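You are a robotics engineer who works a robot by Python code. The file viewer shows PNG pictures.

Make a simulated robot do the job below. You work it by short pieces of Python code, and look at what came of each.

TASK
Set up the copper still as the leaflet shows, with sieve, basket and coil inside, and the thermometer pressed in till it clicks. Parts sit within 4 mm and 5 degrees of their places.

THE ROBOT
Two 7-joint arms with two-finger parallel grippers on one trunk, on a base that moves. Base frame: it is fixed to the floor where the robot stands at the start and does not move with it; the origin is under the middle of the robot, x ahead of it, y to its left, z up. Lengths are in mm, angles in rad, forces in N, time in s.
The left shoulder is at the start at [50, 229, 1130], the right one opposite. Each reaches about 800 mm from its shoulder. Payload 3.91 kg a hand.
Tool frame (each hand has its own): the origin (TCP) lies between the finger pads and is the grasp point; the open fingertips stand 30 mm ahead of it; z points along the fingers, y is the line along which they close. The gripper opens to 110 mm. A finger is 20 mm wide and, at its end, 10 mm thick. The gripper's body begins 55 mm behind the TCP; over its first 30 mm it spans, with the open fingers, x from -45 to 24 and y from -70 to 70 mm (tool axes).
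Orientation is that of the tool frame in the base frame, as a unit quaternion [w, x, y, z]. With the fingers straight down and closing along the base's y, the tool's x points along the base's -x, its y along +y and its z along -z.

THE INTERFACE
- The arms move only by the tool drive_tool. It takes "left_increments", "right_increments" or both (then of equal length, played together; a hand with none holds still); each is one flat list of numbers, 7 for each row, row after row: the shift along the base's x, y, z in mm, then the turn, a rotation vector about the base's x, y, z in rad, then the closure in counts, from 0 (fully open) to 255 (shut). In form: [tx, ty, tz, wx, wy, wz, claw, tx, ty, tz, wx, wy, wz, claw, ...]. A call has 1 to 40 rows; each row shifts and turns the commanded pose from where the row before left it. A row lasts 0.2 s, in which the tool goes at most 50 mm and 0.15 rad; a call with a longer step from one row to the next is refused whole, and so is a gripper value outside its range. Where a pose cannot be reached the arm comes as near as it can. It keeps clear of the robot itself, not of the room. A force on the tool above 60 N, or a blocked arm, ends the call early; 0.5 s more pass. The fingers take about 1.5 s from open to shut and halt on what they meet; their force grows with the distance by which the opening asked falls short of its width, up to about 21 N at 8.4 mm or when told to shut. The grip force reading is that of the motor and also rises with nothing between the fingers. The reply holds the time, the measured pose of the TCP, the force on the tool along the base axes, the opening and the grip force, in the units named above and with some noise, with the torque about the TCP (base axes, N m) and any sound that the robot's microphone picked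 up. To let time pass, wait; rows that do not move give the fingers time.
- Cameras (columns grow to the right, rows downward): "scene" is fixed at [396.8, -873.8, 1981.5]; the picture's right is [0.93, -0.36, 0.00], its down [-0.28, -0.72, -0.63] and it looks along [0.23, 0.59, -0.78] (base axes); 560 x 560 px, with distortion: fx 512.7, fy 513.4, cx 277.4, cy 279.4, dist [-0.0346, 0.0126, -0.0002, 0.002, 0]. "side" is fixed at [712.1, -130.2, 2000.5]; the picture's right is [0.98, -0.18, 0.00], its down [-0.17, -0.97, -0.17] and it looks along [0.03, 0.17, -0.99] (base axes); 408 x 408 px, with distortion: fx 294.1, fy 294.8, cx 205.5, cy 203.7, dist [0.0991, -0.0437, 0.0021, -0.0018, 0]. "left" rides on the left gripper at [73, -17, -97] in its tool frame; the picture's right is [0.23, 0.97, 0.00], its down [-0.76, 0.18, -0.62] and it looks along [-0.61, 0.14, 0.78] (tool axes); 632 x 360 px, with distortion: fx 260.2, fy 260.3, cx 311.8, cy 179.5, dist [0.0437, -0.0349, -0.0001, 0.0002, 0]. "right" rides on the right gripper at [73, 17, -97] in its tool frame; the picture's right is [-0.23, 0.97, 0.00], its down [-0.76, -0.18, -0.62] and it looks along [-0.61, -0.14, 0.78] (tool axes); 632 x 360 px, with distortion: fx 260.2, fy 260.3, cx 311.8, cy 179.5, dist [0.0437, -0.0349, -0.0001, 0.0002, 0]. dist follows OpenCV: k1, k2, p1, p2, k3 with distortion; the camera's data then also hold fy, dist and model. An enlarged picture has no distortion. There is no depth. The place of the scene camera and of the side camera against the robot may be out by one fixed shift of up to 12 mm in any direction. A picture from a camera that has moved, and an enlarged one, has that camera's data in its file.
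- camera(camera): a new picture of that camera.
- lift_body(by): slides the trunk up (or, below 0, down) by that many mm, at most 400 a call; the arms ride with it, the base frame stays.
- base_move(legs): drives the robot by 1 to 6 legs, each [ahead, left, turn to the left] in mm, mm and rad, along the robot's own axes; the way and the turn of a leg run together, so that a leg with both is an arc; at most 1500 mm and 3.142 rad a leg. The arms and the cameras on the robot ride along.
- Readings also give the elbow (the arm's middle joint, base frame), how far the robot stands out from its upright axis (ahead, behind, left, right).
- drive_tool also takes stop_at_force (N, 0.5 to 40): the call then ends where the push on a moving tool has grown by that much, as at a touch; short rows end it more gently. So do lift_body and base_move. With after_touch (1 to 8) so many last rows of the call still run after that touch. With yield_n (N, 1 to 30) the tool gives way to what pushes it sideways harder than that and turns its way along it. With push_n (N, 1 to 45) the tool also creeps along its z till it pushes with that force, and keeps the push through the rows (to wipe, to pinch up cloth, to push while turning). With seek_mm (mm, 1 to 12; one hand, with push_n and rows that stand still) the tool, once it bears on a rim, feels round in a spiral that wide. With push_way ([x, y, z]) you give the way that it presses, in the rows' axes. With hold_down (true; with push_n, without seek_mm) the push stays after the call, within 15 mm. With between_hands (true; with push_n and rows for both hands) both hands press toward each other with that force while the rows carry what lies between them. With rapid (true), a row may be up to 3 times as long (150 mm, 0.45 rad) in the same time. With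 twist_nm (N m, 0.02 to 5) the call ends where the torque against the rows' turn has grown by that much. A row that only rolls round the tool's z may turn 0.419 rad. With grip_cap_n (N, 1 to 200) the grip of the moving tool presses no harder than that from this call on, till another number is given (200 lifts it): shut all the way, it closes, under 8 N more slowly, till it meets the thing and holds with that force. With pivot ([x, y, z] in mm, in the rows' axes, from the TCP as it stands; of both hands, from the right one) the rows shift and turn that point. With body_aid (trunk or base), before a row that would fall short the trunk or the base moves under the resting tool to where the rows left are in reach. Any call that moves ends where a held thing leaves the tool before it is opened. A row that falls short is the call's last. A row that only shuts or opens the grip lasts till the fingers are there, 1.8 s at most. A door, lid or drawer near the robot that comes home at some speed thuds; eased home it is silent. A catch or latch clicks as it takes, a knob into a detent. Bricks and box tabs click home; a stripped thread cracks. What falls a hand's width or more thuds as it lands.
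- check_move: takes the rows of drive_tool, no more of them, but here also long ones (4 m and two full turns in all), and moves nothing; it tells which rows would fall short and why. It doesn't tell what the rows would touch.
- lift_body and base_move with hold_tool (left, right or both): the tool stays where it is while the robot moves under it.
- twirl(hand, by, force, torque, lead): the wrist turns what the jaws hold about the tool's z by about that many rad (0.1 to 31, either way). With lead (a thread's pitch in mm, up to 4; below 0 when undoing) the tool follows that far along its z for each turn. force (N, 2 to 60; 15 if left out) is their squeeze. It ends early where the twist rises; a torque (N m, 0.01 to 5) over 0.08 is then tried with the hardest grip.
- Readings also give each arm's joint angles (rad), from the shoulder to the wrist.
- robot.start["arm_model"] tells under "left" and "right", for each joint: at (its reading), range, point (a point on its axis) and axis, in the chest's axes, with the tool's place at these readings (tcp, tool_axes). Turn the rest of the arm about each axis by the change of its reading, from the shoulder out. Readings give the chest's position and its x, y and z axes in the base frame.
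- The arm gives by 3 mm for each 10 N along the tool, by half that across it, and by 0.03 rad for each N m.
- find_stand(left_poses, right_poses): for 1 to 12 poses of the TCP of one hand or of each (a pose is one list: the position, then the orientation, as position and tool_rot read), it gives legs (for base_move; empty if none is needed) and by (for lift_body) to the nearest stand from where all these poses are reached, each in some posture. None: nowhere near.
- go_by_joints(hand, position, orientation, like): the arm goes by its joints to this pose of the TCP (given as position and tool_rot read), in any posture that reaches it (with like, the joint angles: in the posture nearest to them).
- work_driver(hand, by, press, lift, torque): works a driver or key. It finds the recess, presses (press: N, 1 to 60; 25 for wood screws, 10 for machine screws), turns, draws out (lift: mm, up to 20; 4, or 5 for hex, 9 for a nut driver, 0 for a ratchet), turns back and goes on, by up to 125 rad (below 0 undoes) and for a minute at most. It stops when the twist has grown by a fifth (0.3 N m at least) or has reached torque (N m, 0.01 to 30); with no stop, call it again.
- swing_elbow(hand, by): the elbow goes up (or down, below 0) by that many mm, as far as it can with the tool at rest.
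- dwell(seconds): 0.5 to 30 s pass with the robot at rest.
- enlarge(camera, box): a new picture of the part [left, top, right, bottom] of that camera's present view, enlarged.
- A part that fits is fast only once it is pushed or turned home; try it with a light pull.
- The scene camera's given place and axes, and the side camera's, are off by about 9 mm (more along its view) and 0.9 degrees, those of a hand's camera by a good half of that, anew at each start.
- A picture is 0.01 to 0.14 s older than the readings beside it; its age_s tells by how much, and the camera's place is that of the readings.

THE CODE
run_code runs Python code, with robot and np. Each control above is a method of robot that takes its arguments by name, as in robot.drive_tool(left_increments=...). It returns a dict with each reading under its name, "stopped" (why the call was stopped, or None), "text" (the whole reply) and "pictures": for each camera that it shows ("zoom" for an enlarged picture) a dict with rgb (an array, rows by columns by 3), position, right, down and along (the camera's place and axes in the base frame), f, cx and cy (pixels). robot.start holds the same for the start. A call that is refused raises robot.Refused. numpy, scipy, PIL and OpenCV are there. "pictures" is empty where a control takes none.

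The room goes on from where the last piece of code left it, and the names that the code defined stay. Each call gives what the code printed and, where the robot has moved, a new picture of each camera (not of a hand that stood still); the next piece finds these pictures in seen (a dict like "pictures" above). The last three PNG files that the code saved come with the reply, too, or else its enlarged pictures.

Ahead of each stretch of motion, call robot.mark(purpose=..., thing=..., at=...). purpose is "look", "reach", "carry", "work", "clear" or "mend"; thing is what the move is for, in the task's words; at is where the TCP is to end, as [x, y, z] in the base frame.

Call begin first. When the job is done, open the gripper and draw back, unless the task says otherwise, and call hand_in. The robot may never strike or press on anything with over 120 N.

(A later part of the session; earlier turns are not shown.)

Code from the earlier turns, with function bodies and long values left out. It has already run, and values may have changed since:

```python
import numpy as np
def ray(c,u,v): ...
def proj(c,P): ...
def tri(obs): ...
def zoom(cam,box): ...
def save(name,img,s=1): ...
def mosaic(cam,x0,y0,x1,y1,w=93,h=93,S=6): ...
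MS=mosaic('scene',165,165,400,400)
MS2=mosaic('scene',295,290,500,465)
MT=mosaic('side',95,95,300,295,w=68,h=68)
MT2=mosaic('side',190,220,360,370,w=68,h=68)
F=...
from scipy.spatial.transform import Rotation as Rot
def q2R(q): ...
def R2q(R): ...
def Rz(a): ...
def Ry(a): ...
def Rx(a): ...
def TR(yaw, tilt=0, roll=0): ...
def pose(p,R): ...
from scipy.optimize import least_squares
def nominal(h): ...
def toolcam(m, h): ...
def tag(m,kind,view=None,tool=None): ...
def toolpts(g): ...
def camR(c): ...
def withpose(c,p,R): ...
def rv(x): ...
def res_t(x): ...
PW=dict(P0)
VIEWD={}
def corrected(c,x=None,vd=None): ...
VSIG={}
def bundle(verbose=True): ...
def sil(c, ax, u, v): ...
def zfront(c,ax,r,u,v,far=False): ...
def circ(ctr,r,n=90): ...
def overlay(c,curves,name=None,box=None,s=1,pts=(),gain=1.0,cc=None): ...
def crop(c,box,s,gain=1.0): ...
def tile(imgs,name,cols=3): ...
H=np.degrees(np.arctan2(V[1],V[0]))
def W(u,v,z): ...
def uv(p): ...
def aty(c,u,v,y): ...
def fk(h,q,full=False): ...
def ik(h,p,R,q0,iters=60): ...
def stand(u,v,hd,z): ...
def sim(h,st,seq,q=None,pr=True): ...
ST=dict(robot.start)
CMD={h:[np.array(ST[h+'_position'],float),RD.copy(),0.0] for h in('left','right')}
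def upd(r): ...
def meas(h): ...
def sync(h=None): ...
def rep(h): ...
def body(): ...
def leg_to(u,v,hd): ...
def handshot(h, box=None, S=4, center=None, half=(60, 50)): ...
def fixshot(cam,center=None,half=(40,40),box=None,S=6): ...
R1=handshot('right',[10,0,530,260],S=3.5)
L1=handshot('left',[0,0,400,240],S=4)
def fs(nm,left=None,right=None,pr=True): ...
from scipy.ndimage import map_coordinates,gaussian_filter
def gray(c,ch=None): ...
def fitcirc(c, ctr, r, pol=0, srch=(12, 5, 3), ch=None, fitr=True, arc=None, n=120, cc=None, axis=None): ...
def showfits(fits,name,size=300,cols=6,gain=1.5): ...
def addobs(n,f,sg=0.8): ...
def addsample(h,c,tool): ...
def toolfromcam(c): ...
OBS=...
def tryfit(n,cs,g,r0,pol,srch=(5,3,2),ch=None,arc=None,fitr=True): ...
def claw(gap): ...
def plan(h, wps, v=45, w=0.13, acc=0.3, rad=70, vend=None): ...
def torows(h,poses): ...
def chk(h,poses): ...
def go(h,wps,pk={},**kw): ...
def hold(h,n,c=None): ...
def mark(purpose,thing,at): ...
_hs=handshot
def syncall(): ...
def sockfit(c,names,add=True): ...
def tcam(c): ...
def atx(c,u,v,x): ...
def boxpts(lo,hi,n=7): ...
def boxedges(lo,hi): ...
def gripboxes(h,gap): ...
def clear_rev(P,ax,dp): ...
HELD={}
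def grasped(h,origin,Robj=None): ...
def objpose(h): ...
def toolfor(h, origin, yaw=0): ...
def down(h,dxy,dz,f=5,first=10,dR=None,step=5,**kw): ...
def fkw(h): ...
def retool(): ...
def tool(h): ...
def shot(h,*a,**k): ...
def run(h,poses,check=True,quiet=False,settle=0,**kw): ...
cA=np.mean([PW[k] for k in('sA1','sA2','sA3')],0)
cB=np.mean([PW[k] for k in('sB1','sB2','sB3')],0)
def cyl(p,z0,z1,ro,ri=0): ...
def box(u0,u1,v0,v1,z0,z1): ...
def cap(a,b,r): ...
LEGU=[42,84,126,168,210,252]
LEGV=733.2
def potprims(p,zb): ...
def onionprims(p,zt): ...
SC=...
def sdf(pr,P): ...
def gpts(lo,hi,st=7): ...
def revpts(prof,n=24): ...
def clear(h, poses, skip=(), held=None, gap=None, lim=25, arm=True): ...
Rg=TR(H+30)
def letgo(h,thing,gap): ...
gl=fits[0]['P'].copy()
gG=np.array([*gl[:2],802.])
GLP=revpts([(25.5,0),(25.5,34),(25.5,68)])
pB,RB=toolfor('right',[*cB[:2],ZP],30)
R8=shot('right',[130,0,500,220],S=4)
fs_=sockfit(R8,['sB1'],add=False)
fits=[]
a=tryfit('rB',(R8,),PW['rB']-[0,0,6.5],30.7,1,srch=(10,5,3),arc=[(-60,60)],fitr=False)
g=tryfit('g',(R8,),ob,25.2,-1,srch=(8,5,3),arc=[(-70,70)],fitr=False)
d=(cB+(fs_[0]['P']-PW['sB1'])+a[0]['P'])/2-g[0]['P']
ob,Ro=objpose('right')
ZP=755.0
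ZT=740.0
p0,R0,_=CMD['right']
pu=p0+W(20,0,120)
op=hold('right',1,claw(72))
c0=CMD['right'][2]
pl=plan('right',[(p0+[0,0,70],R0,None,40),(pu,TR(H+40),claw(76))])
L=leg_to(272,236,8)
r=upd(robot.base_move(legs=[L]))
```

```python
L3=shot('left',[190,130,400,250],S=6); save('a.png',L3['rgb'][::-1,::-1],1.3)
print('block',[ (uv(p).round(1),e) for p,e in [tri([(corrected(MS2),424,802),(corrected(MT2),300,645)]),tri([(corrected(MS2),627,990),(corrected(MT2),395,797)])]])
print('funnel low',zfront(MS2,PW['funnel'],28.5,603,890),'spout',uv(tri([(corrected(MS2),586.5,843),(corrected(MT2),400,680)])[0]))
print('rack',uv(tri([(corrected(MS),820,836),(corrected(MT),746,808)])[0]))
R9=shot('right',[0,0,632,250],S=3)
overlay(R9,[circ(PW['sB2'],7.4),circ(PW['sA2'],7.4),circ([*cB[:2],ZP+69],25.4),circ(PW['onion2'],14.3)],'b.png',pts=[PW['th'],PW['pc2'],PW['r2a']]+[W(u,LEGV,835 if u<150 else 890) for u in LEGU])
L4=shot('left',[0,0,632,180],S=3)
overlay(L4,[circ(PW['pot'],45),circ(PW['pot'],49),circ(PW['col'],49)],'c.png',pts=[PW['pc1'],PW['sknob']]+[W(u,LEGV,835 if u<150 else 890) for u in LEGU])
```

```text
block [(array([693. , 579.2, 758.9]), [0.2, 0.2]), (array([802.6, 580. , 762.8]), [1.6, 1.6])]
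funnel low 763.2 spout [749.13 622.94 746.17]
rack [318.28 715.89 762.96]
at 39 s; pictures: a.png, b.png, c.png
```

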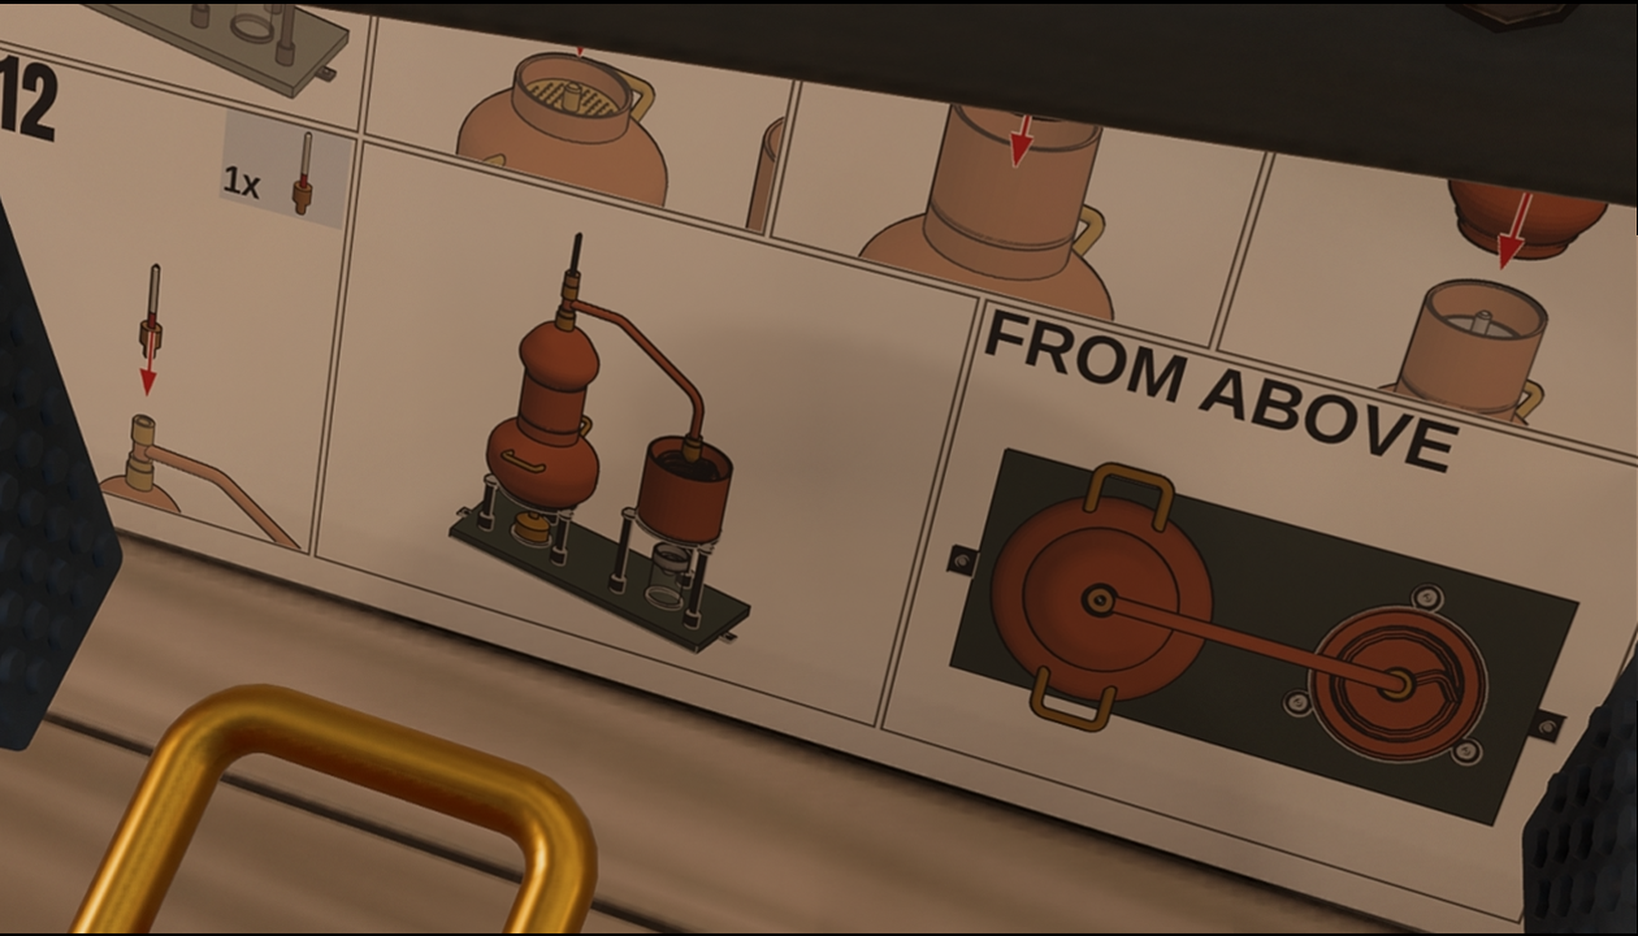

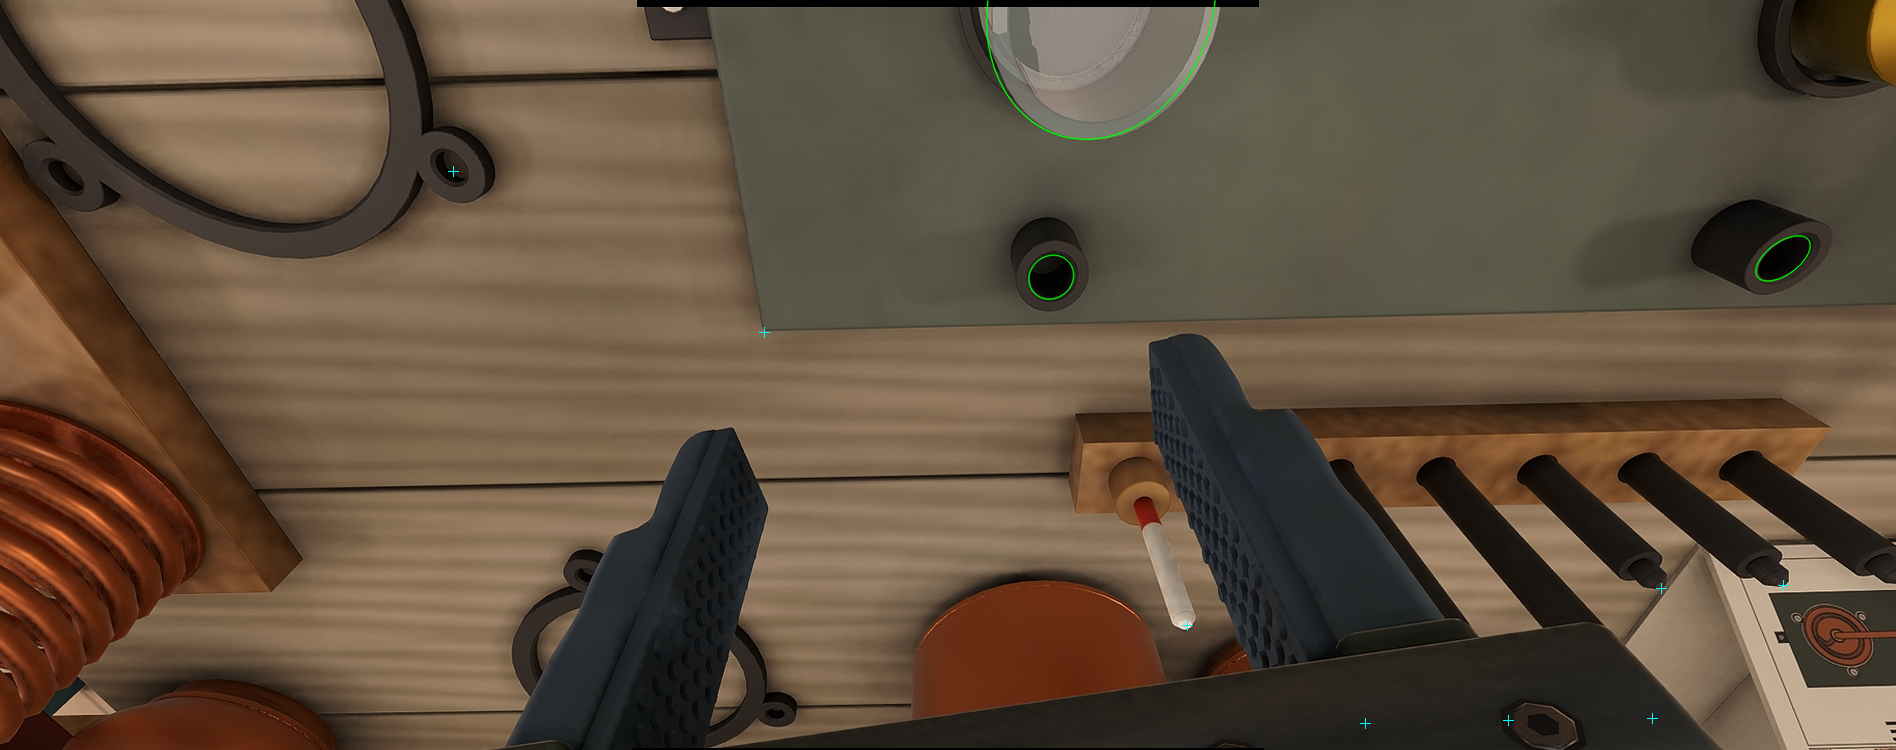

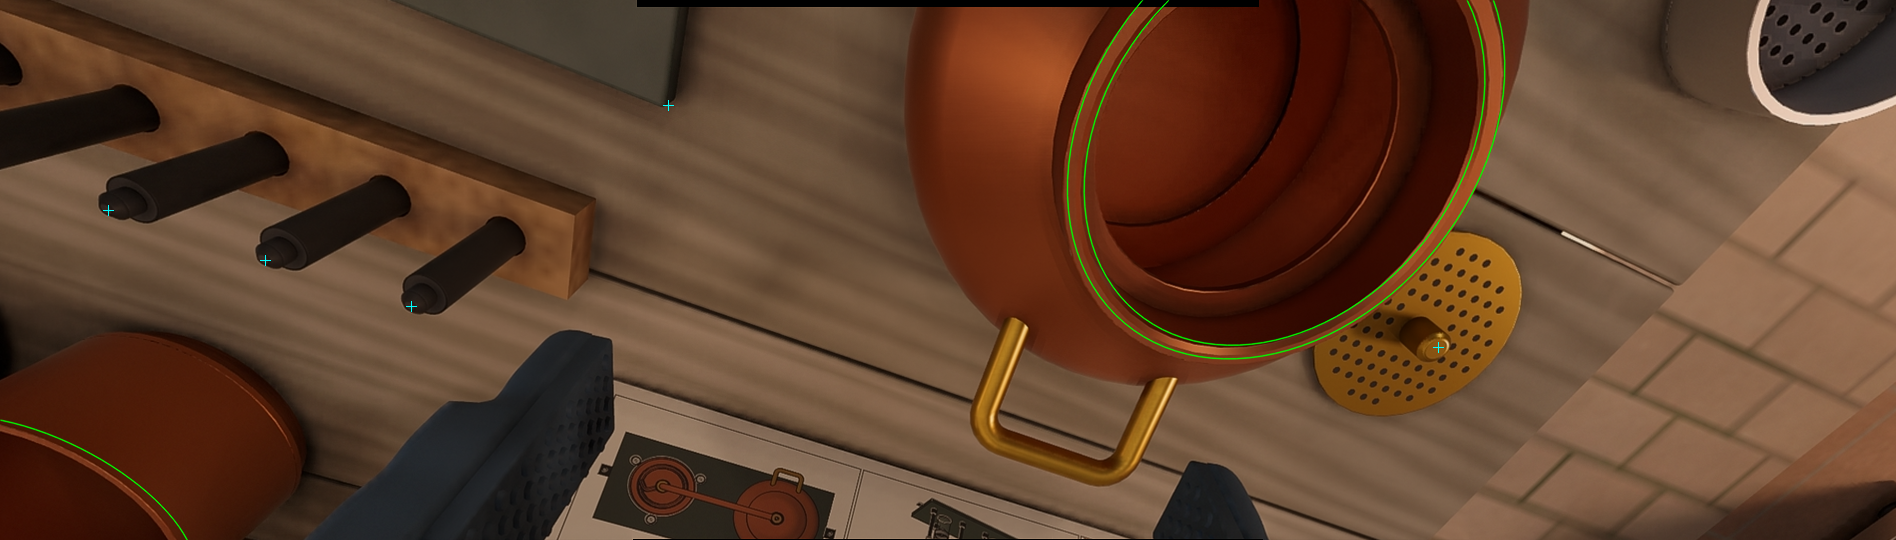

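```python
for n in('sB2','sA2'): pass
sockfit(R9,['sB2','sA2']); OBS+=[('th',R9,1185,623,2),('pc2',R9,764,331,2),('sknob',L4,1434,348,2),('pc1',L4,668,105,2.5)]
SC['block']=[box(693,803,579,790,ZT,762)]; SC['rack']=[box(17,319,716,750,ZT,762)]
gF=np.array([*PW['funnel'][:2],795.5])
for yaw in(-5,-20,-35):
    RF=TR(H+yaw)
    pl=plan('right',[(gF+W(-50,-15,140),RF,None,90),(gF+[0,0,55],None,None)])
    clear('right',pl+[(gF,RF,claw(76))]); print(yaw,chk('right',pl+[(gF,RF,claw(76))]))
```

```text
sB2 right d [-0.19 -0.61  0.  ] 7.34 0.78
sA2 right d [-0.68 -0.22  0.  ] 7.37 0.96
clear: fing-block 3.5@1.0, fing-funnel 9.9@0.97, body-coil 10.5@1.0
   rows 13 q end [ 1.99  1.73 -2.08  1.83 -1.66  1.5  -2.8 ] q7 -2.8 -1.95 elbow [ 805.  329. 1009.]
-5 every row is in reach
clear: fing-block 3.5@1.0, body-coil 7.8@1.0, fing-funnel 9.9@0.97
   rows 13 q end [ 2.01  1.73 -2.09  1.83 -1.66  1.5  -2.53] q7 -2.53 -1.95 elbow [ 805.  329. 1009.]
-20 every row is in reach
clear: fing-block 3.5@1.0, fing-funnel 9.9@0.97, body-coil 11.3@1.0
   rows 13 q end [ 2.02  1.73 -2.11  1.83 -1.66  1.5  -2.27] q7 -2.27 -1.93 elbow [ 805.  329. 1008.]
-35 every row is in reach
at 39 s; pictures: scene, side
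```

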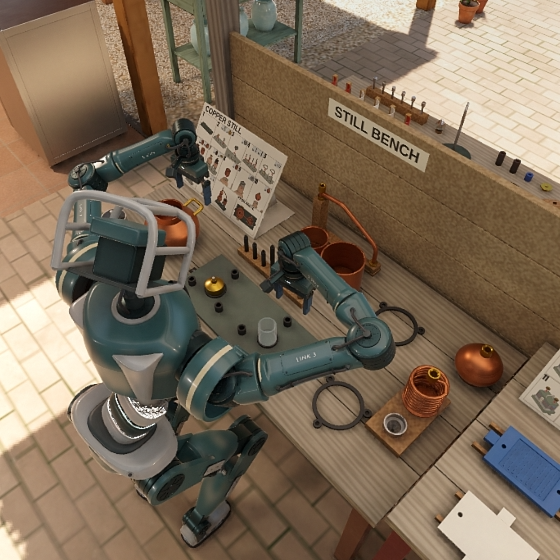

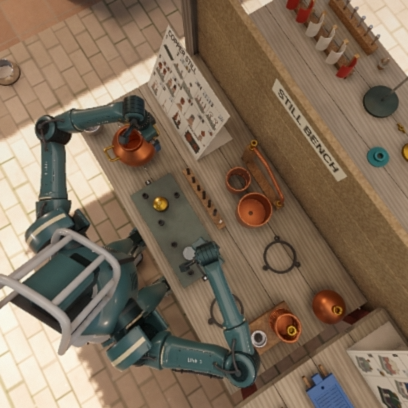

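```python
RF=TR(H-5)
pl=plan('right',[(gF+W(-50,-15,140),RF,None,90),(gF+[0,0,55],None,None)])
mark('reach','funnel',gF); run('right',pl,settle=1)
R10=shot('right',center=[PW['funnel']-[0,0,10]],S=4,half=(110,80)); fits=[]
o=tryfit('funnel',(R10,),PW['funnel'],28.5,-1,ch=(0,0,1),srch=(10,5,3),arc=[(90,270)])
o=tryfit('funneli',(R10,),PW['funnel'],25.5,0,srch=(10,5,3))
overlay(R10,[circ(PW['funnel'],28.5),circ([*PW['funnel'][:2],762],28.5),circ([*PW['coil'][:2],762],48)],'a.png',s=1.4)
```

```text
right t 42.2 uvz [747.3 621.6 851.3] d_cmd [-0.5 -1.6  0.8] rot [-0.16 -0.2   0.12] F [0.3 0.4 0.6] T [0.   0.01 0.01] gap 75.7 grip 0.0 stop None
    right joints allow a turn about the tool's z of: [5.76, -0.175] | stops so far: 1
funnel right R42.2 [748.12 621.5  783.01] 28.95 1.0
funneli right R42.2 [748.11 621.34 783.01] 25.7 0.94
at 42 s; pictures: scene, right, side, a.png
```

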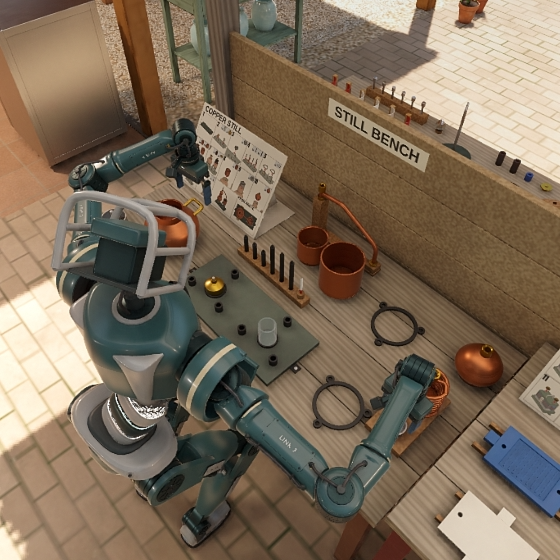

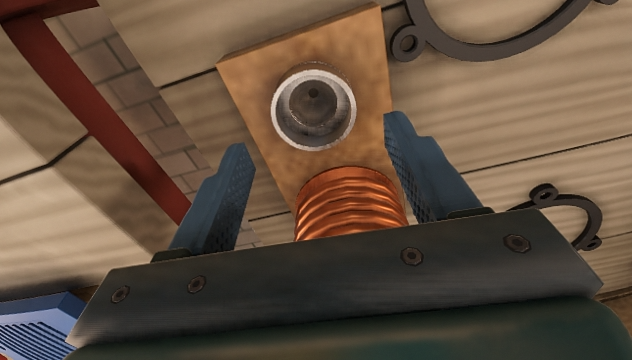

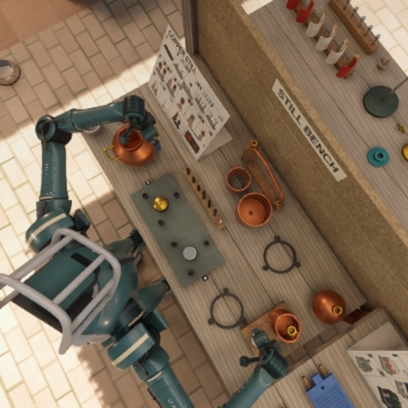

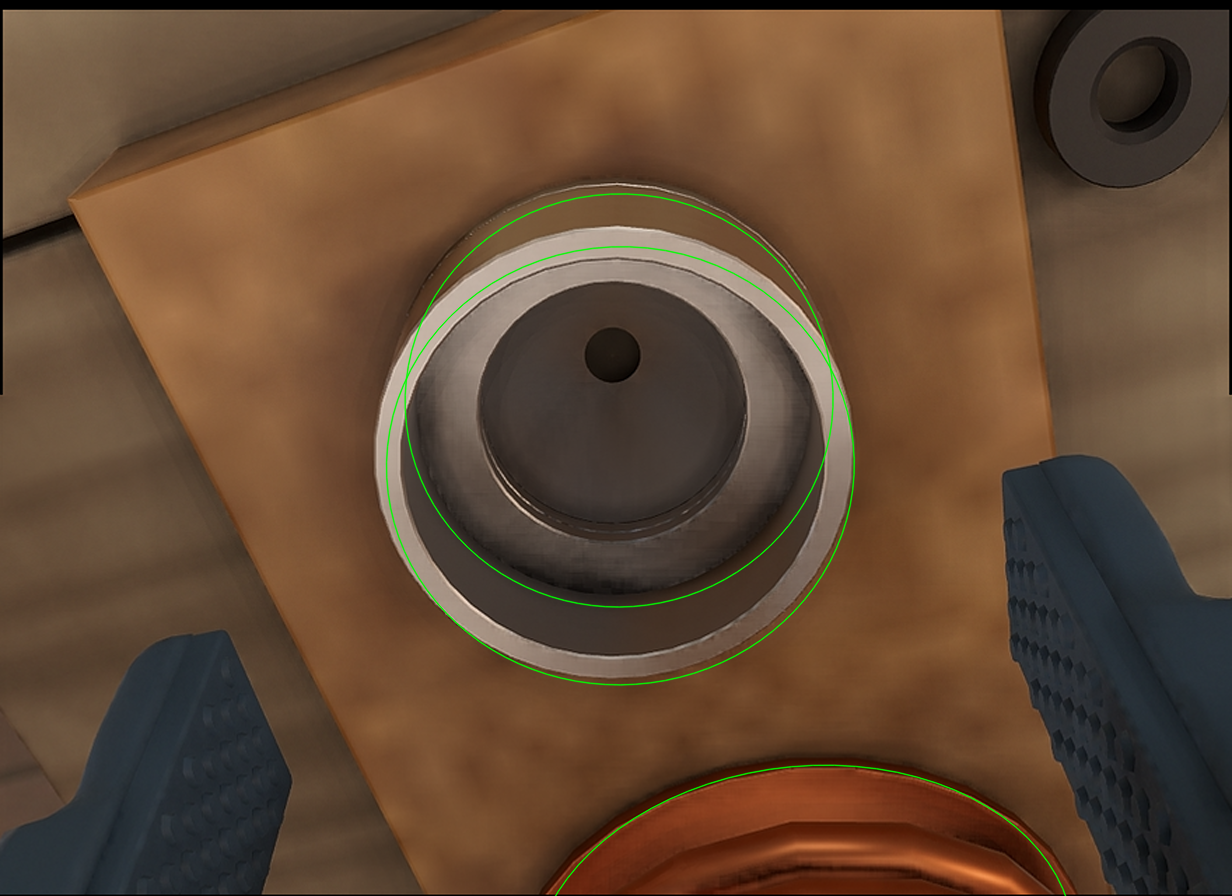

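```python
fu=W(748.1,621.8,783); sync('right'); gF=np.array([*fu[:2],795.5]); mark('reach','funnel',gF)
run('right',plan('right',[(gF,RF,None)],v=25)+[(gF,RF,255)],grip_cap_n=16)
R11=shot('right',[200,60,440,220],S=5); fits=[]
o=tryfit('funnel',(R11,),fu,28.7,-1,ch=(0,0,1),srch=(12,5,3),arc=[(130,230)],fitr=False)
o=tryfit('funneli',(R11,),fu,25.5,0,srch=(12,5,3))
grasped('right',[*fits[1]['P'][:2],762]); SC.pop('funnel'); sync('right')
FUP=revpts([(28.5,21),(28.5,0),(20,-6),(5,-20)])
pB,RB=toolfor('right',[*cB[:2],ZP+69],25); p0,R0,_=CMD['right']
pl=plan('right',[(p0+[0,0,90],R0,None,55),(pB+W(45,5,75),RB,None,45),(pB+[0,0,32],None,None)])
clear('right',pl,held=FUP,gap=57)
mark('carry','funnel',pB)
run('right',pl,settle=2)
R12=shot('right',[130,0,500,220],S=4)
ob,Ro=objpose('right'); print(uv(ob),uv(Ro[:,2])*100)
overlay(R12,[circ(ob,28.5),circ(ob+[0,0,21],28.5),circ([*cB[:2],ZP+69],25.4),circ(PW['rB'],30.7)]+[circ(PW[k],7.4) for k in('sB1','sB2','sB3')],'a.png',gain=1.3)
```

```text
right t 44.9 uvz [748.3 623.  793.7] d_cmd [ 0.2  1.2 -1.8] rot [ 0.25  0.06 -0.22] F [ 0.9 -0.  -0.4] T [-0.03  0.    0.  ] gap 57.3 grip 14.3 stop None
    right joints allow a turn about the tool's z of: [5.76, -0.175] | stops so far: 1
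funnel right R44.9 [748.36 622.24 783.  ] 28.7 0.94
funneli right R44.9 [748.32 621.96 783.  ] 25.52 0.64
in tool [ 1.14 -0.16 31.7 ]
clear: held-block -7.0@0.0, held-glass 11.2@1.0, body-coil 12.1@0.0, fing-block 14.6@0.0, held-table 14.7@0.0
   rows 14 q end [ 1.9   0.67 -1.72  2.25 -1.34  1.45 -1.8 ] q7 -2.8 -1.8 elbow [ 636.  577. 1107.]
right t 48.1 uvz [337.5 564.6 890.6] d_cmd [0.5 0.9 2.9] rot [ 0.03 -0.16  0.09] F [-0.3 -0.2 -0.7] T [ 0.02  0.   -0.02] gap 57.3 grip 14.4 stop None
    right joints allow a turn about the tool's z of: [5.411, -1.222] | stops so far: 1
[338.01 563.7  858.9 ] [ -0.28  -0.05 100.  ]
at 48 s; pictures: scene, right, side, a.png
```

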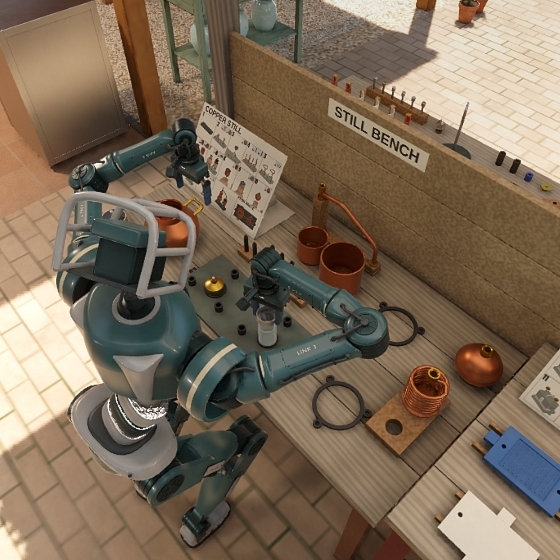

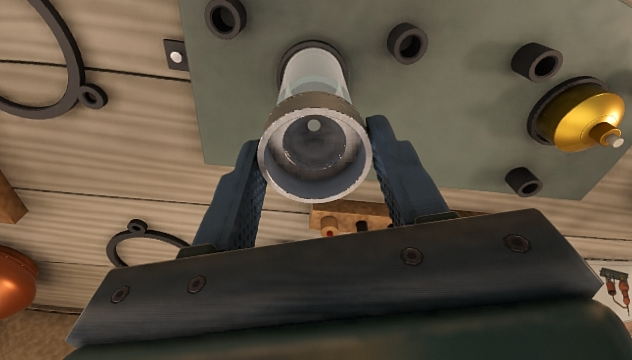

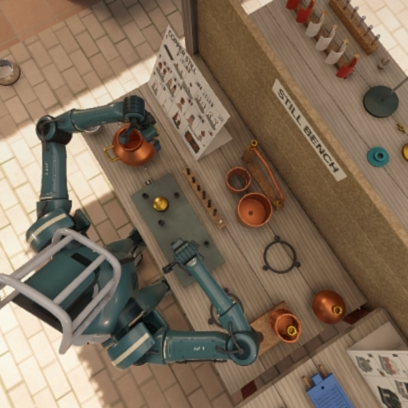

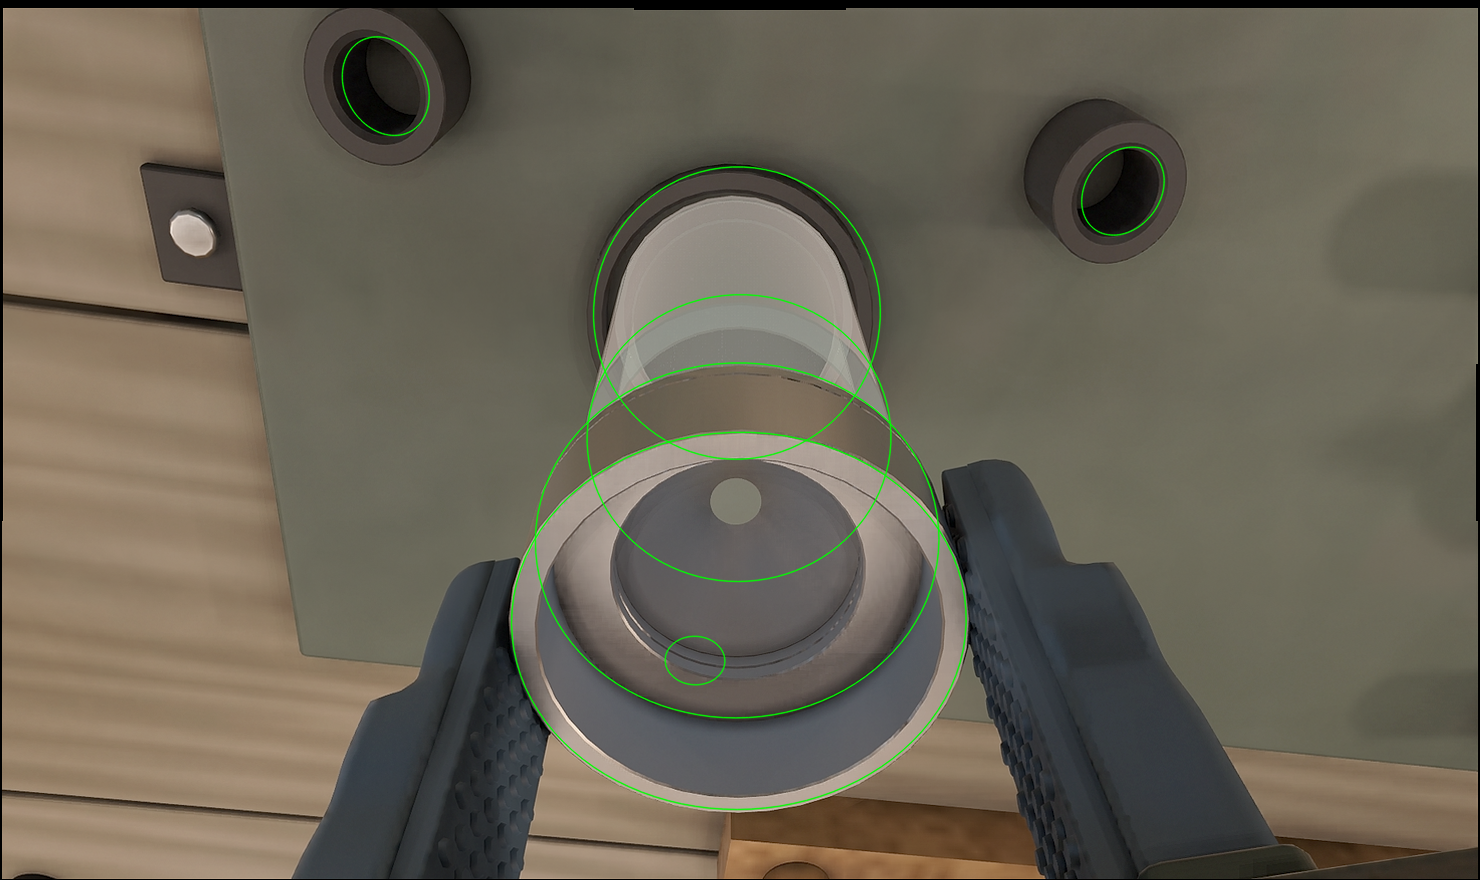

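```python
fs_=sockfit(R12,['sB1','sB3']); fits=[]
a=tryfit('gl',(R12,),[*cB[:2],ZP+70],21.8,0,srch=(8,4,2),arc=[(-45,45)],fitr=False)
off=np.mean([f['P']-PW[f['n']] for f in fs_],0)
d=cB+off-ob; print(uv(d),uv(a[0]['P']-ob))
sync('right')
r=down('right',d+W(0.1,0.3,0),40,f=4)
ob,Ro=objpose('right'); print(uv(ob))
S6=fixshot('scene',center=[cB+[0,0,40]],half=(30,30)); overlay(S6,[circ([*cB[:2],ZP+70],25.4)],'b.png',s=1.6,gain=1.3)
```

```text
sB1 right d [1.2  0.07 0.  ] 7.79 0.61
sB3 right d [1.06 0.55 0.  ] 7.92 0.57
gl right R48.1 [337.53 564.06 825.  ] 21.8 0.87
[  0.59  -0.65 -80.93] [ -0.48   0.36 -33.9 ]
right t 50.4 uvz [338.  564.  855.9] d_cmd [-0.2 -0.3  5.3] rot [0. 0. 0.] F [-0.6  0.  -0.2] T [ 0.02 -0.03 -0.01] gap 57.3 grip 14.1 stop stopped in row 8 (right hand): the force on the tool changed by as much as was asked; the commanded pose now lies on the row's line, as far along as the tool got
    right joints allow a turn about the tool's z of: [5.236, -1.222] | stops so far: 1 | stopped in row 8 (right hand): the force on the tool changed by as much as was asked; the commanded pose now lies on the row's line, as far along as the tool got
[338.52 563.07 824.2 ]
at 50 s; pictures: scene, right, side, b.png
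```

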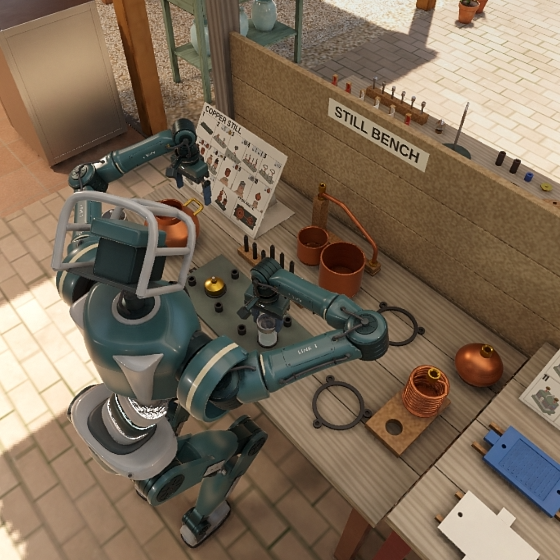

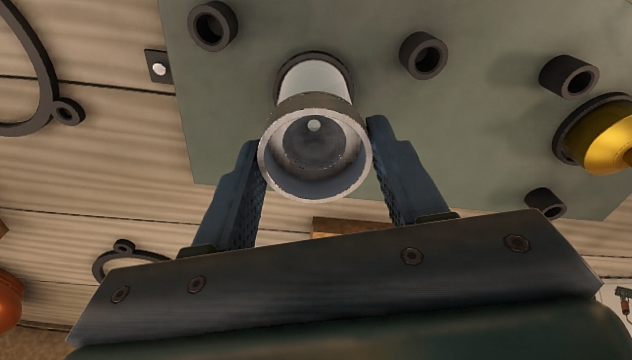

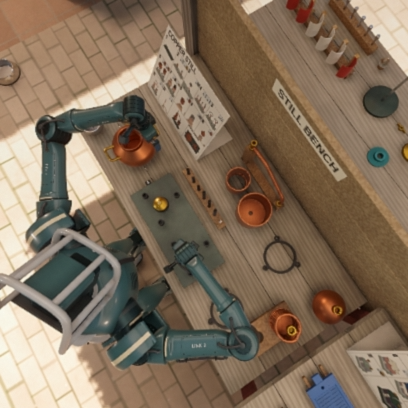

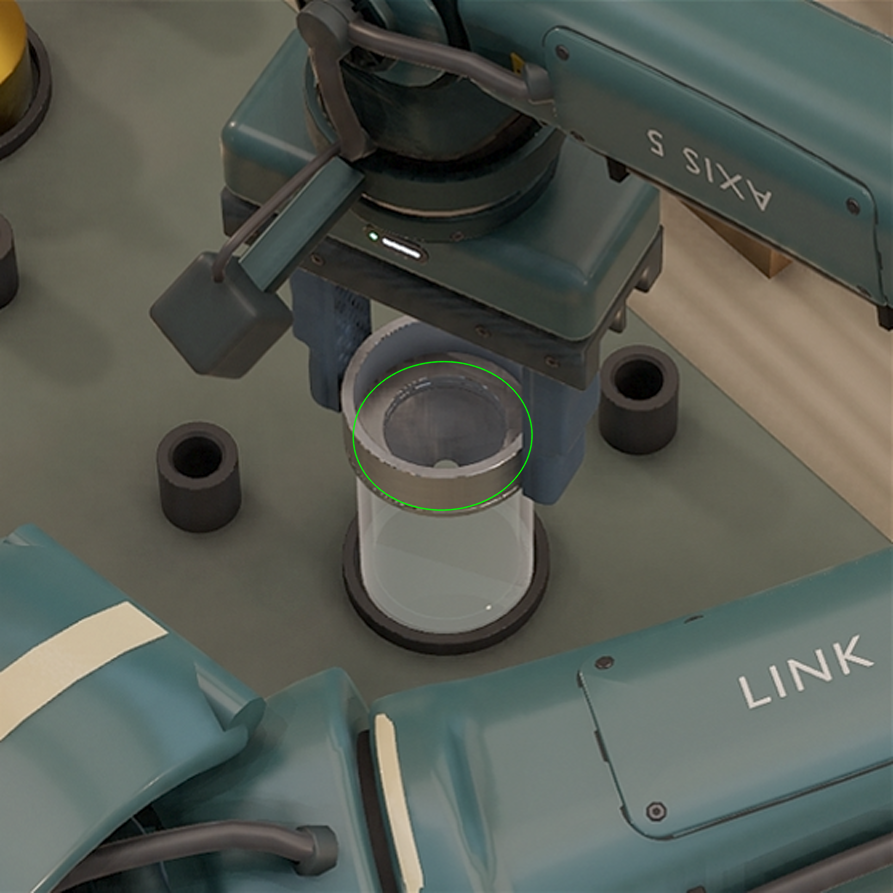

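```python
SC['funnel']=[cyl(cB,824,846,29)]
def run(h,poses,check=True,quiet=False,settle=0,**kw):
    poses=list(poses)+[poses[-1]]*settle
    assert len(poses)<=40,len(poses)
    if check:
        t=chk(h,poses)
        if not t.startswith('every row is in reach'): print('NOT RUN:',t); raise RuntimeError('reach')
    r=upd(robot.drive_tool(**{h+'_increments':torows(h,poses)},**kw))
    CMD[h]=[poses[-1][0].copy(),poses[-1][1].copy(),poses[-1][2]]
    if not quiet: rep(h)
    if 'push_n' in kw or 'yield_n' in kw: CMD[h][0],CMD[h][1]=meas(h)
    elif r['stopped']: CMD[h][0][2]=meas(h)[0][2]
    return r
def rep(h):
    p,R=meas(h); f=np.array(ST[h+'_contact_force']); t=np.array(ST[h+'_ft_torque'])
    print(h,'t',ST['time_s'],'uvz',uv(p).round(1),'d_cmd',uv(p-CMD[h][0]).round(1),'rot',np.degrees(uv(Rot.from_matrix(R@CMD[h][1].T).as_rotvec())).round(2),'F',uv(f).round(1),'T',uv(t).round(2),'gap',ST[h+'_finger_gap'],'grip',ST[h+'_gripper_force'],'STOP' if ST['stopped'] else '')
    ex=[l.split('; the commanded')[0] for l in ST['text'].split('\n') if not any(l.startswith(a) for a in('time_s','left_','right_','trunk travel','robot x','stands out','chest ','right joints','left joints','stops so far'))]
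    if ex: print('   ',' | '.join(ex))
def fitrod(c,p0,p1,r,srch=(14,6,3),pol=1,cc=None,n=40):
    # silhouette edges of a rod; fits the sideways shift (as seen) of both ends and the radius
    cc=corrected(c) if cc is None else cc; g=gray(c); o=np.array(cc['position']); p0=np.array(p0,float); p1=np.array(p1,float)
    ax=(p1-p0)/np.linalg.norm(p1-p0); w=o-p0; w-=ax*(w@ax); w/=np.linalg.norm(w); sd=np.cross(ax,w); t=np.tile(np.linspace(0,1,n),2); sg=np.repeat([1.,-1],n)
    def pr(x,dr=0):
        C=p0+t[:,None]*(p1-p0)+sd*(x[0]*(1-t)+x[1]*t)[:,None]; ww=o-C; ww-=np.outer(ww@ax,ax); D=np.linalg.norm(ww,axis=1)[:,None]; ww/=D; rr=x[2]+dr
        return proj(cc,C+ww*rr*rr/D+np.cross(ax,ww)*sg[:,None]*rr*np.sqrt(1-(rr/D)**2))
    x=np.array([0,0,r],float)
    for s_ in srch:
        q=pr(x); T=np.r_[np.tile(q[n-1]-q[0],(n,1)),np.tile(q[-1]-q[n],(n,1))]; Nn=np.c_[T[:,1],-T[:,0]]; Nn/=np.linalg.norm(Nn,axis=1)[:,None]; Nn*=np.sign(((pr(x,0.1)-q)*Nn).sum(1))[:,None]
        ts=np.arange(-s_,s_+0.01,0.25); S_=q[:,None,:]+Nn[:,None,:]*ts[None,:,None]; d=np.gradient(map_coordinates(g,[S_[...,1],S_[...,0]],order=1,mode='nearest'),axis=1)
        d=np.abs(d) if pol==0 else d*pol; j=d.argmax(1); E=q+Nn*ts[j][:,None]; ok=(j>0)&(j<len(ts)-1)
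        s=least_squares(lambda y:np.r_[((pr(y)-E)*Nn).sum(1)[ok],(y[2]-r)*0.5],x,loss='cauchy',f_scale=max(0.6,s_/6)); x=s.x
    return dict(p0=p0+sd*x[0],p1=p1+sd*x[1],r=x[2],sd=sd,x=x,inl=float((np.abs(s.fun[:-1])<1).sum()/(2*n)))
fits=[]
for k,u in zip((1,2,3),LEGU):
    tryfit('l%d'%k,(L4,L1),W(u,LEGV,823),7,0,srch=(5,3,2),fitr=False)
for k,u in zip((4,5,6),LEGU[3:]): print(k,uv(tri([(corrected(c),a,b) for c,a,b in F['l%d'%k]])[0]))
for u in LEGU[3:]:
    for c in (MS,R1): f=fitrod(c,W(u,LEGV,775),W(u,LEGV,840),7,srch=(6,4,2)); print(u,c['kind'],uv(f['p0']),uv(f['p1']),round(f['r'],2),f['inl'])
showfits(fits,'a.png',gain=2)
```

```text
l1 left L39.5 [ 43.97 734.7  823.  ] 7.0 0.66
l1 left L8.8 [ 42.61 734.52 823.  ] 7.0 0.57
   -> [ 42.81 733.57 824.26] [0.5, 0.5]
l2 left L39.5 [ 86.22 734.62 823.  ] 7.0 0.53
l2 left L8.8 [ 84.76 734.46 823.  ] 7.0 0.6
   -> [ 84.76 733.4  824.38] [0.5, 0.5]
l3 left L39.5 [126.28 732.94 823.  ] 7.0 0.37
l3 left L8.8 [126.93 734.45 823.  ] 7.0 0.62
   -> [126.11 732.8  823.89] [0.5, 0.5]
4 [167.55 733.39 886.96]
5 [209.87 733.03 887.79]
6 [251.85 733.33 887.34]
168 scene [167.87 733.05 775.  ] [167.87 733.05 840.  ] 6.82 1.0
168 right [168.12 733.26 775.  ] [168.2  733.29 840.  ] 6.91 1.0
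210 scene [210.01 733.21 775.  ] [209.97 733.17 840.  ] 6.93 1.0
210 right [210.23 733.27 775.  ] [210.34 733.31 840.  ] 6.94 1.0
252 scene [252.04 733.24 775.  ] [252.04 733.24 840.  ] 6.94 1.0
252 right [252.31 733.25 775.  ] [252.4  733.26 840.  ] 6.97 1.0
at 50 s; pictures: a.png
```

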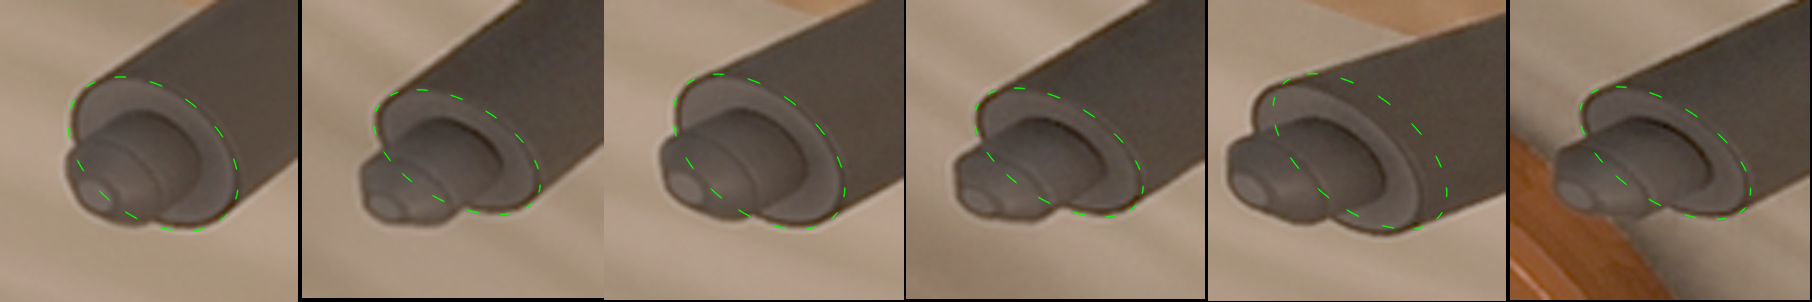

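```python
LEGV=733.2
for i,u in enumerate(LEGU): SC['l%d'%(i+1)]=[cyl(W(u,LEGV,0),ZT,836 if i<3 else 891,7)]
RL=TR(H+20); gL=W(252.1,LEGV,852)
p0,R0,c0=CMD['right']; CMD['right'][2]=claw(72)
pl=plan('right',[(p0+[0,0,75],None,claw(72),40),(gL+W(12,-25,100),RL,claw(30),40),(gL+[0,0,55],None,None,10),(gL,None,None)],v=40)
clear('right',pl); CMD['right'][2]=c0
letgo('right','funnel',72); mark('reach','long leg',gL)
run('right',pl,settle=2)
R13=shot('right',[200,40,440,250],S=4)
f=fitrod(R13,W(252.1,LEGV,775),W(252.1,LEGV,850),7,srch=(25,8,3)); print(uv(f['p0']),uv(f['p1']),f['r'],f['inl'])
pt,Rt=meas('right'); print('in tool',Rt.T@(f['p1']-pt),Rt.T@(f['p0']-pt))
overlay(R13,[circ(W(252.1,LEGV,z),7) for z in(762,800,850,879.5)],'a.png',gain=1.5)
```

```text
clear: fing-l5 2.8@1.0, fing-th 4.7@1.0, fing-funnel 7.0@0.0, fing-l6 8.2@0.82, fing-glass 16.3@0.0, body-l5 18.0@1.0, body-l6 18.0@1.0, body-l4 23.9@1.0
   rows 11 q end [ 1.75  0.3  -1.78  1.43 -1.38  1.44 -2.26] q7 -2.27 -1.8 elbow [ 527.  617. 1077.]
right t 51.0 uvz [338.1 564.9 855.1] d_cmd [ 0.1  0.9 -0.8] rot [0. 0. 0.] F [0.1 0.1 0.3] T [ 0.01 -0.   -0.04] gap 72.5 grip 0.1 
right t 53.6 uvz [253.5 733.5 852.8] d_cmd [1.4 0.3 0.8] rot [-0.11  0.12  0.02] F [-0.7  0.8 -0.4] T [-0.02 -0.    0.01] gap 31.0 grip 0.1 
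[253.14 733.39 775.  ] [253.21 733.4  850.  ] 7.007556639936996 1.0
in tool [-0.02  0.33  2.8 ] [-0.12  0.21 77.8 ]
at 54 s; pictures: scene, right, side, a.png
```

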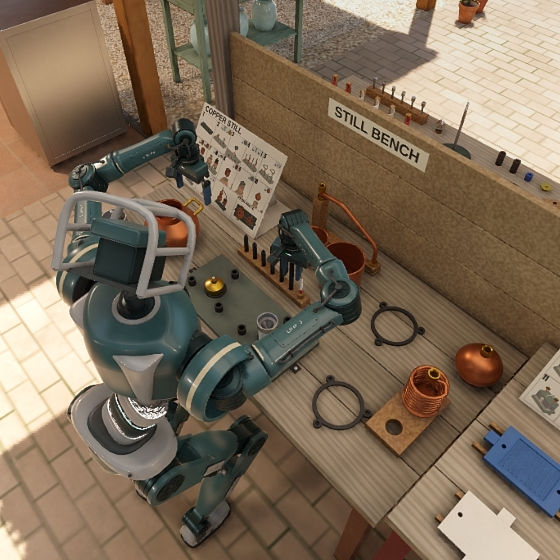

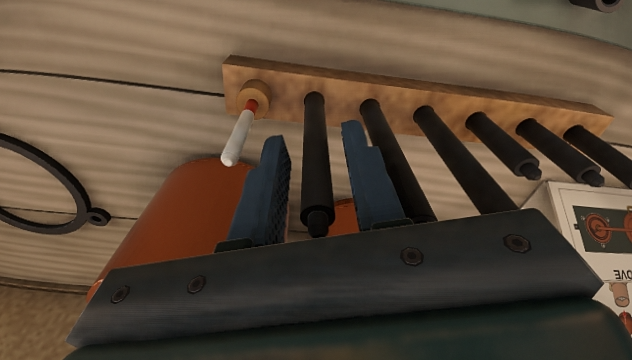

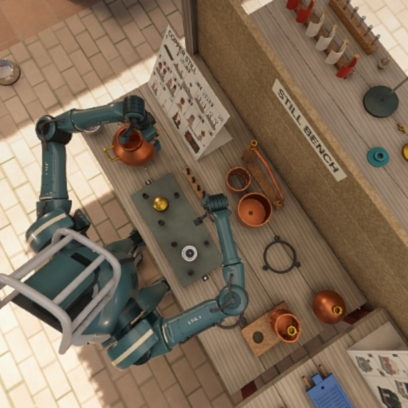

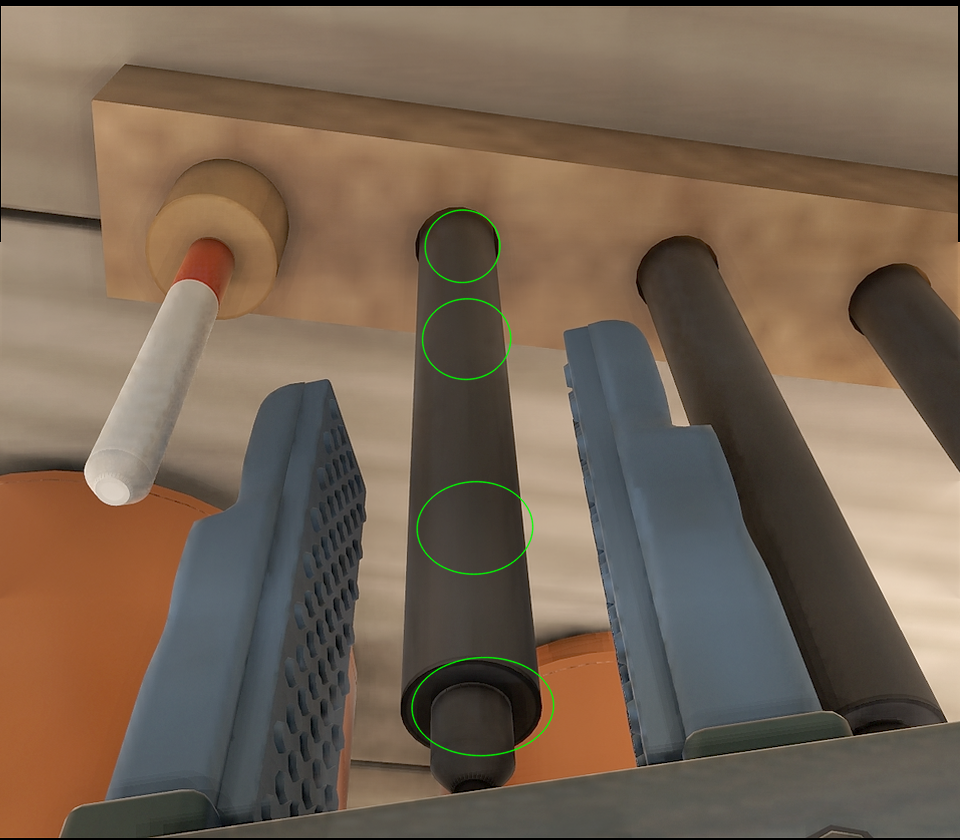

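```python
BIAS={'left':[],'right':[]}
_run=run
def run(h,poses,**kw):
    r=_run(h,poses,**kw)
    if 'push_n' in kw or 'yield_n' in kw: BIAS[h]=[]
    else:
        p,R=meas(h); BIAS[h].append(np.r_[p-CMD[h][0],Rot.from_matrix(R@CMD[h][1].T).as_rotvec()])
    return r
def tool(h):
    # best guess: commanded pose plus the mean offset of the last readings
    if not BIAS[h]: return CMD[h][0].copy(),CMD[h][1].copy()
    B=np.array(BIAS[h][-6:]); b=0.75*B.mean(0)+0.25*B[-1]; return CMD[h][0]+b[:3],rv(b[3:])@CMD[h][1]
def shot(h,*a,**k):
    m=_hs(h,*a,**k); m['tool']=tool(h); VSIG[m['view']]=(0.7,0.002); return m
def locate(c,names,pr=True):
    # refine the tool pose of this picture from the sockets that it shows
    ob=[]
    for n in names:
        q=proj(corrected(c),PW[n])[0]
        if not(25<q[0]<c['rgb'].shape[1]-25 and 25<q[1]<c['rgb'].shape[0]-25): continue
        f=fitcirc(c,PW[n],7.42,pol=1,srch=(12,5,2),fitr=False)
        if f['inl']>0.6: ob.append((n,f))
    def res(x):
        cc=corrected(c,None,x); return np.r_[np.concatenate([(proj(cc,PW[n])[0]-f['px'])/1.2 for n,f in ob]),x[:3]/1.2,x[3:]/0.002]
    if not ob: print('no sockets'); return
    s=least_squares(res,np.zeros(6)); VIEWD[c['view']]=s.x
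    if pr: print('locate',[(n,round(f['inl'],2)) for n,f in ob],uv(s.x[:3]),uv(s.x[3:])*1000,'res',np.abs(s.fun[:-6]).max().round(1))
    return ob
def toolin(c):
    vd=VIEWD.get(c['view'],np.zeros(6)); return c['tool'][0]+vd[:3],rv(vd[3:])@c['tool'][1]
BIAS['right']=[np.r_[W(0.3,0,0),0,0,0]]
fits=[]; tryfit('sh',(R13,),W(253.2,733.4,879.5),7,1,srch=(10,5,3),arc=[(60,150),(210,300)]); print(uv(R13['tool'][0]))
mark('reach','long leg',gL)
run('right',hold('right',1,255),grip_cap_n=200,check=False)
ZLB=744.5
grasped('right',W(252.1,LEGV,ZLB)); SC.pop('l6')
def legpts(L): return revpts([(7,z) for z in np.linspace(0,L,12)],12)
pS,RS=toolfor('right',[*PW['sB3'][:2],ZP],0); p0,R0,_=CMD['right']
pl=plan('right',[(p0+[0,0,135],None,None,70),(pS+W(-10,15,122),RS,None,55),(pS+[0,0,35],None,None)])
clear('right',pl,held=legpts(146),gap=14)
mark('carry','long leg',pS); run('right',pl,settle=2)
R14=shot('right',[130,0,632,230],S=4)
locate(R14,['sB1','sB2','sA1','sA2','sA3'])
pt,Rt=toolin(R14); ob=pt+Rt@HELD['right'][0]
overlay(R14,[circ(ob,7),circ(PW['sB3'],7.4),circ(PW['sB3']+[0,0,1.8],12)],'a.png',box=[550,50,950,450],s=3,gain=2)
```

```text
sh right R53.6 [253.21 733.53 879.5 ] 7.03 0.75
[253.53 733.5  852.8 ]
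right t 54.4 uvz [253.5 733.5 852.9] d_cmd [1.4 0.3 0.9] rot [0.   0.11 0.02] F [-0.   0.5  1.1] T [ 0.01 -0.03 -0.02] gap 14.0 grip 21.2 
in tool [ -0.12   0.88 108.06]
clear: held-rack -4.9@0.0, held-socks 10.5@1.0, fing-l5 11.1@0.0, fing-th 16.0@0.0, held-table 16.8@0.0, held-funnel 22.6@0.76, held-th 24.5@0.03
   rows 12 q end [ 1.94  0.94 -1.68  2.47 -1.29  1.52 -1.84] q7 -2.28 -1.84 elbow [ 706.  528. 1097.]
right t 57.3 uvz [404.9 526.1 897.9] d_cmd [-0.2  1.6 -0.2] rot [-0.11  0.04  0.01] F [-0.   0.8 -0.9] T [ 0.02  0.   -0.04] gap 14.0 grip 21.2 
locate [('sB1', 1.0), ('sA2', 0.77), ('sA3', 0.99)] [-0.77  0.21  0.18] [-0.07 -0.17 -0.7 ] res 0.4
at 57 s; pictures: scene, right, side, a.png
```

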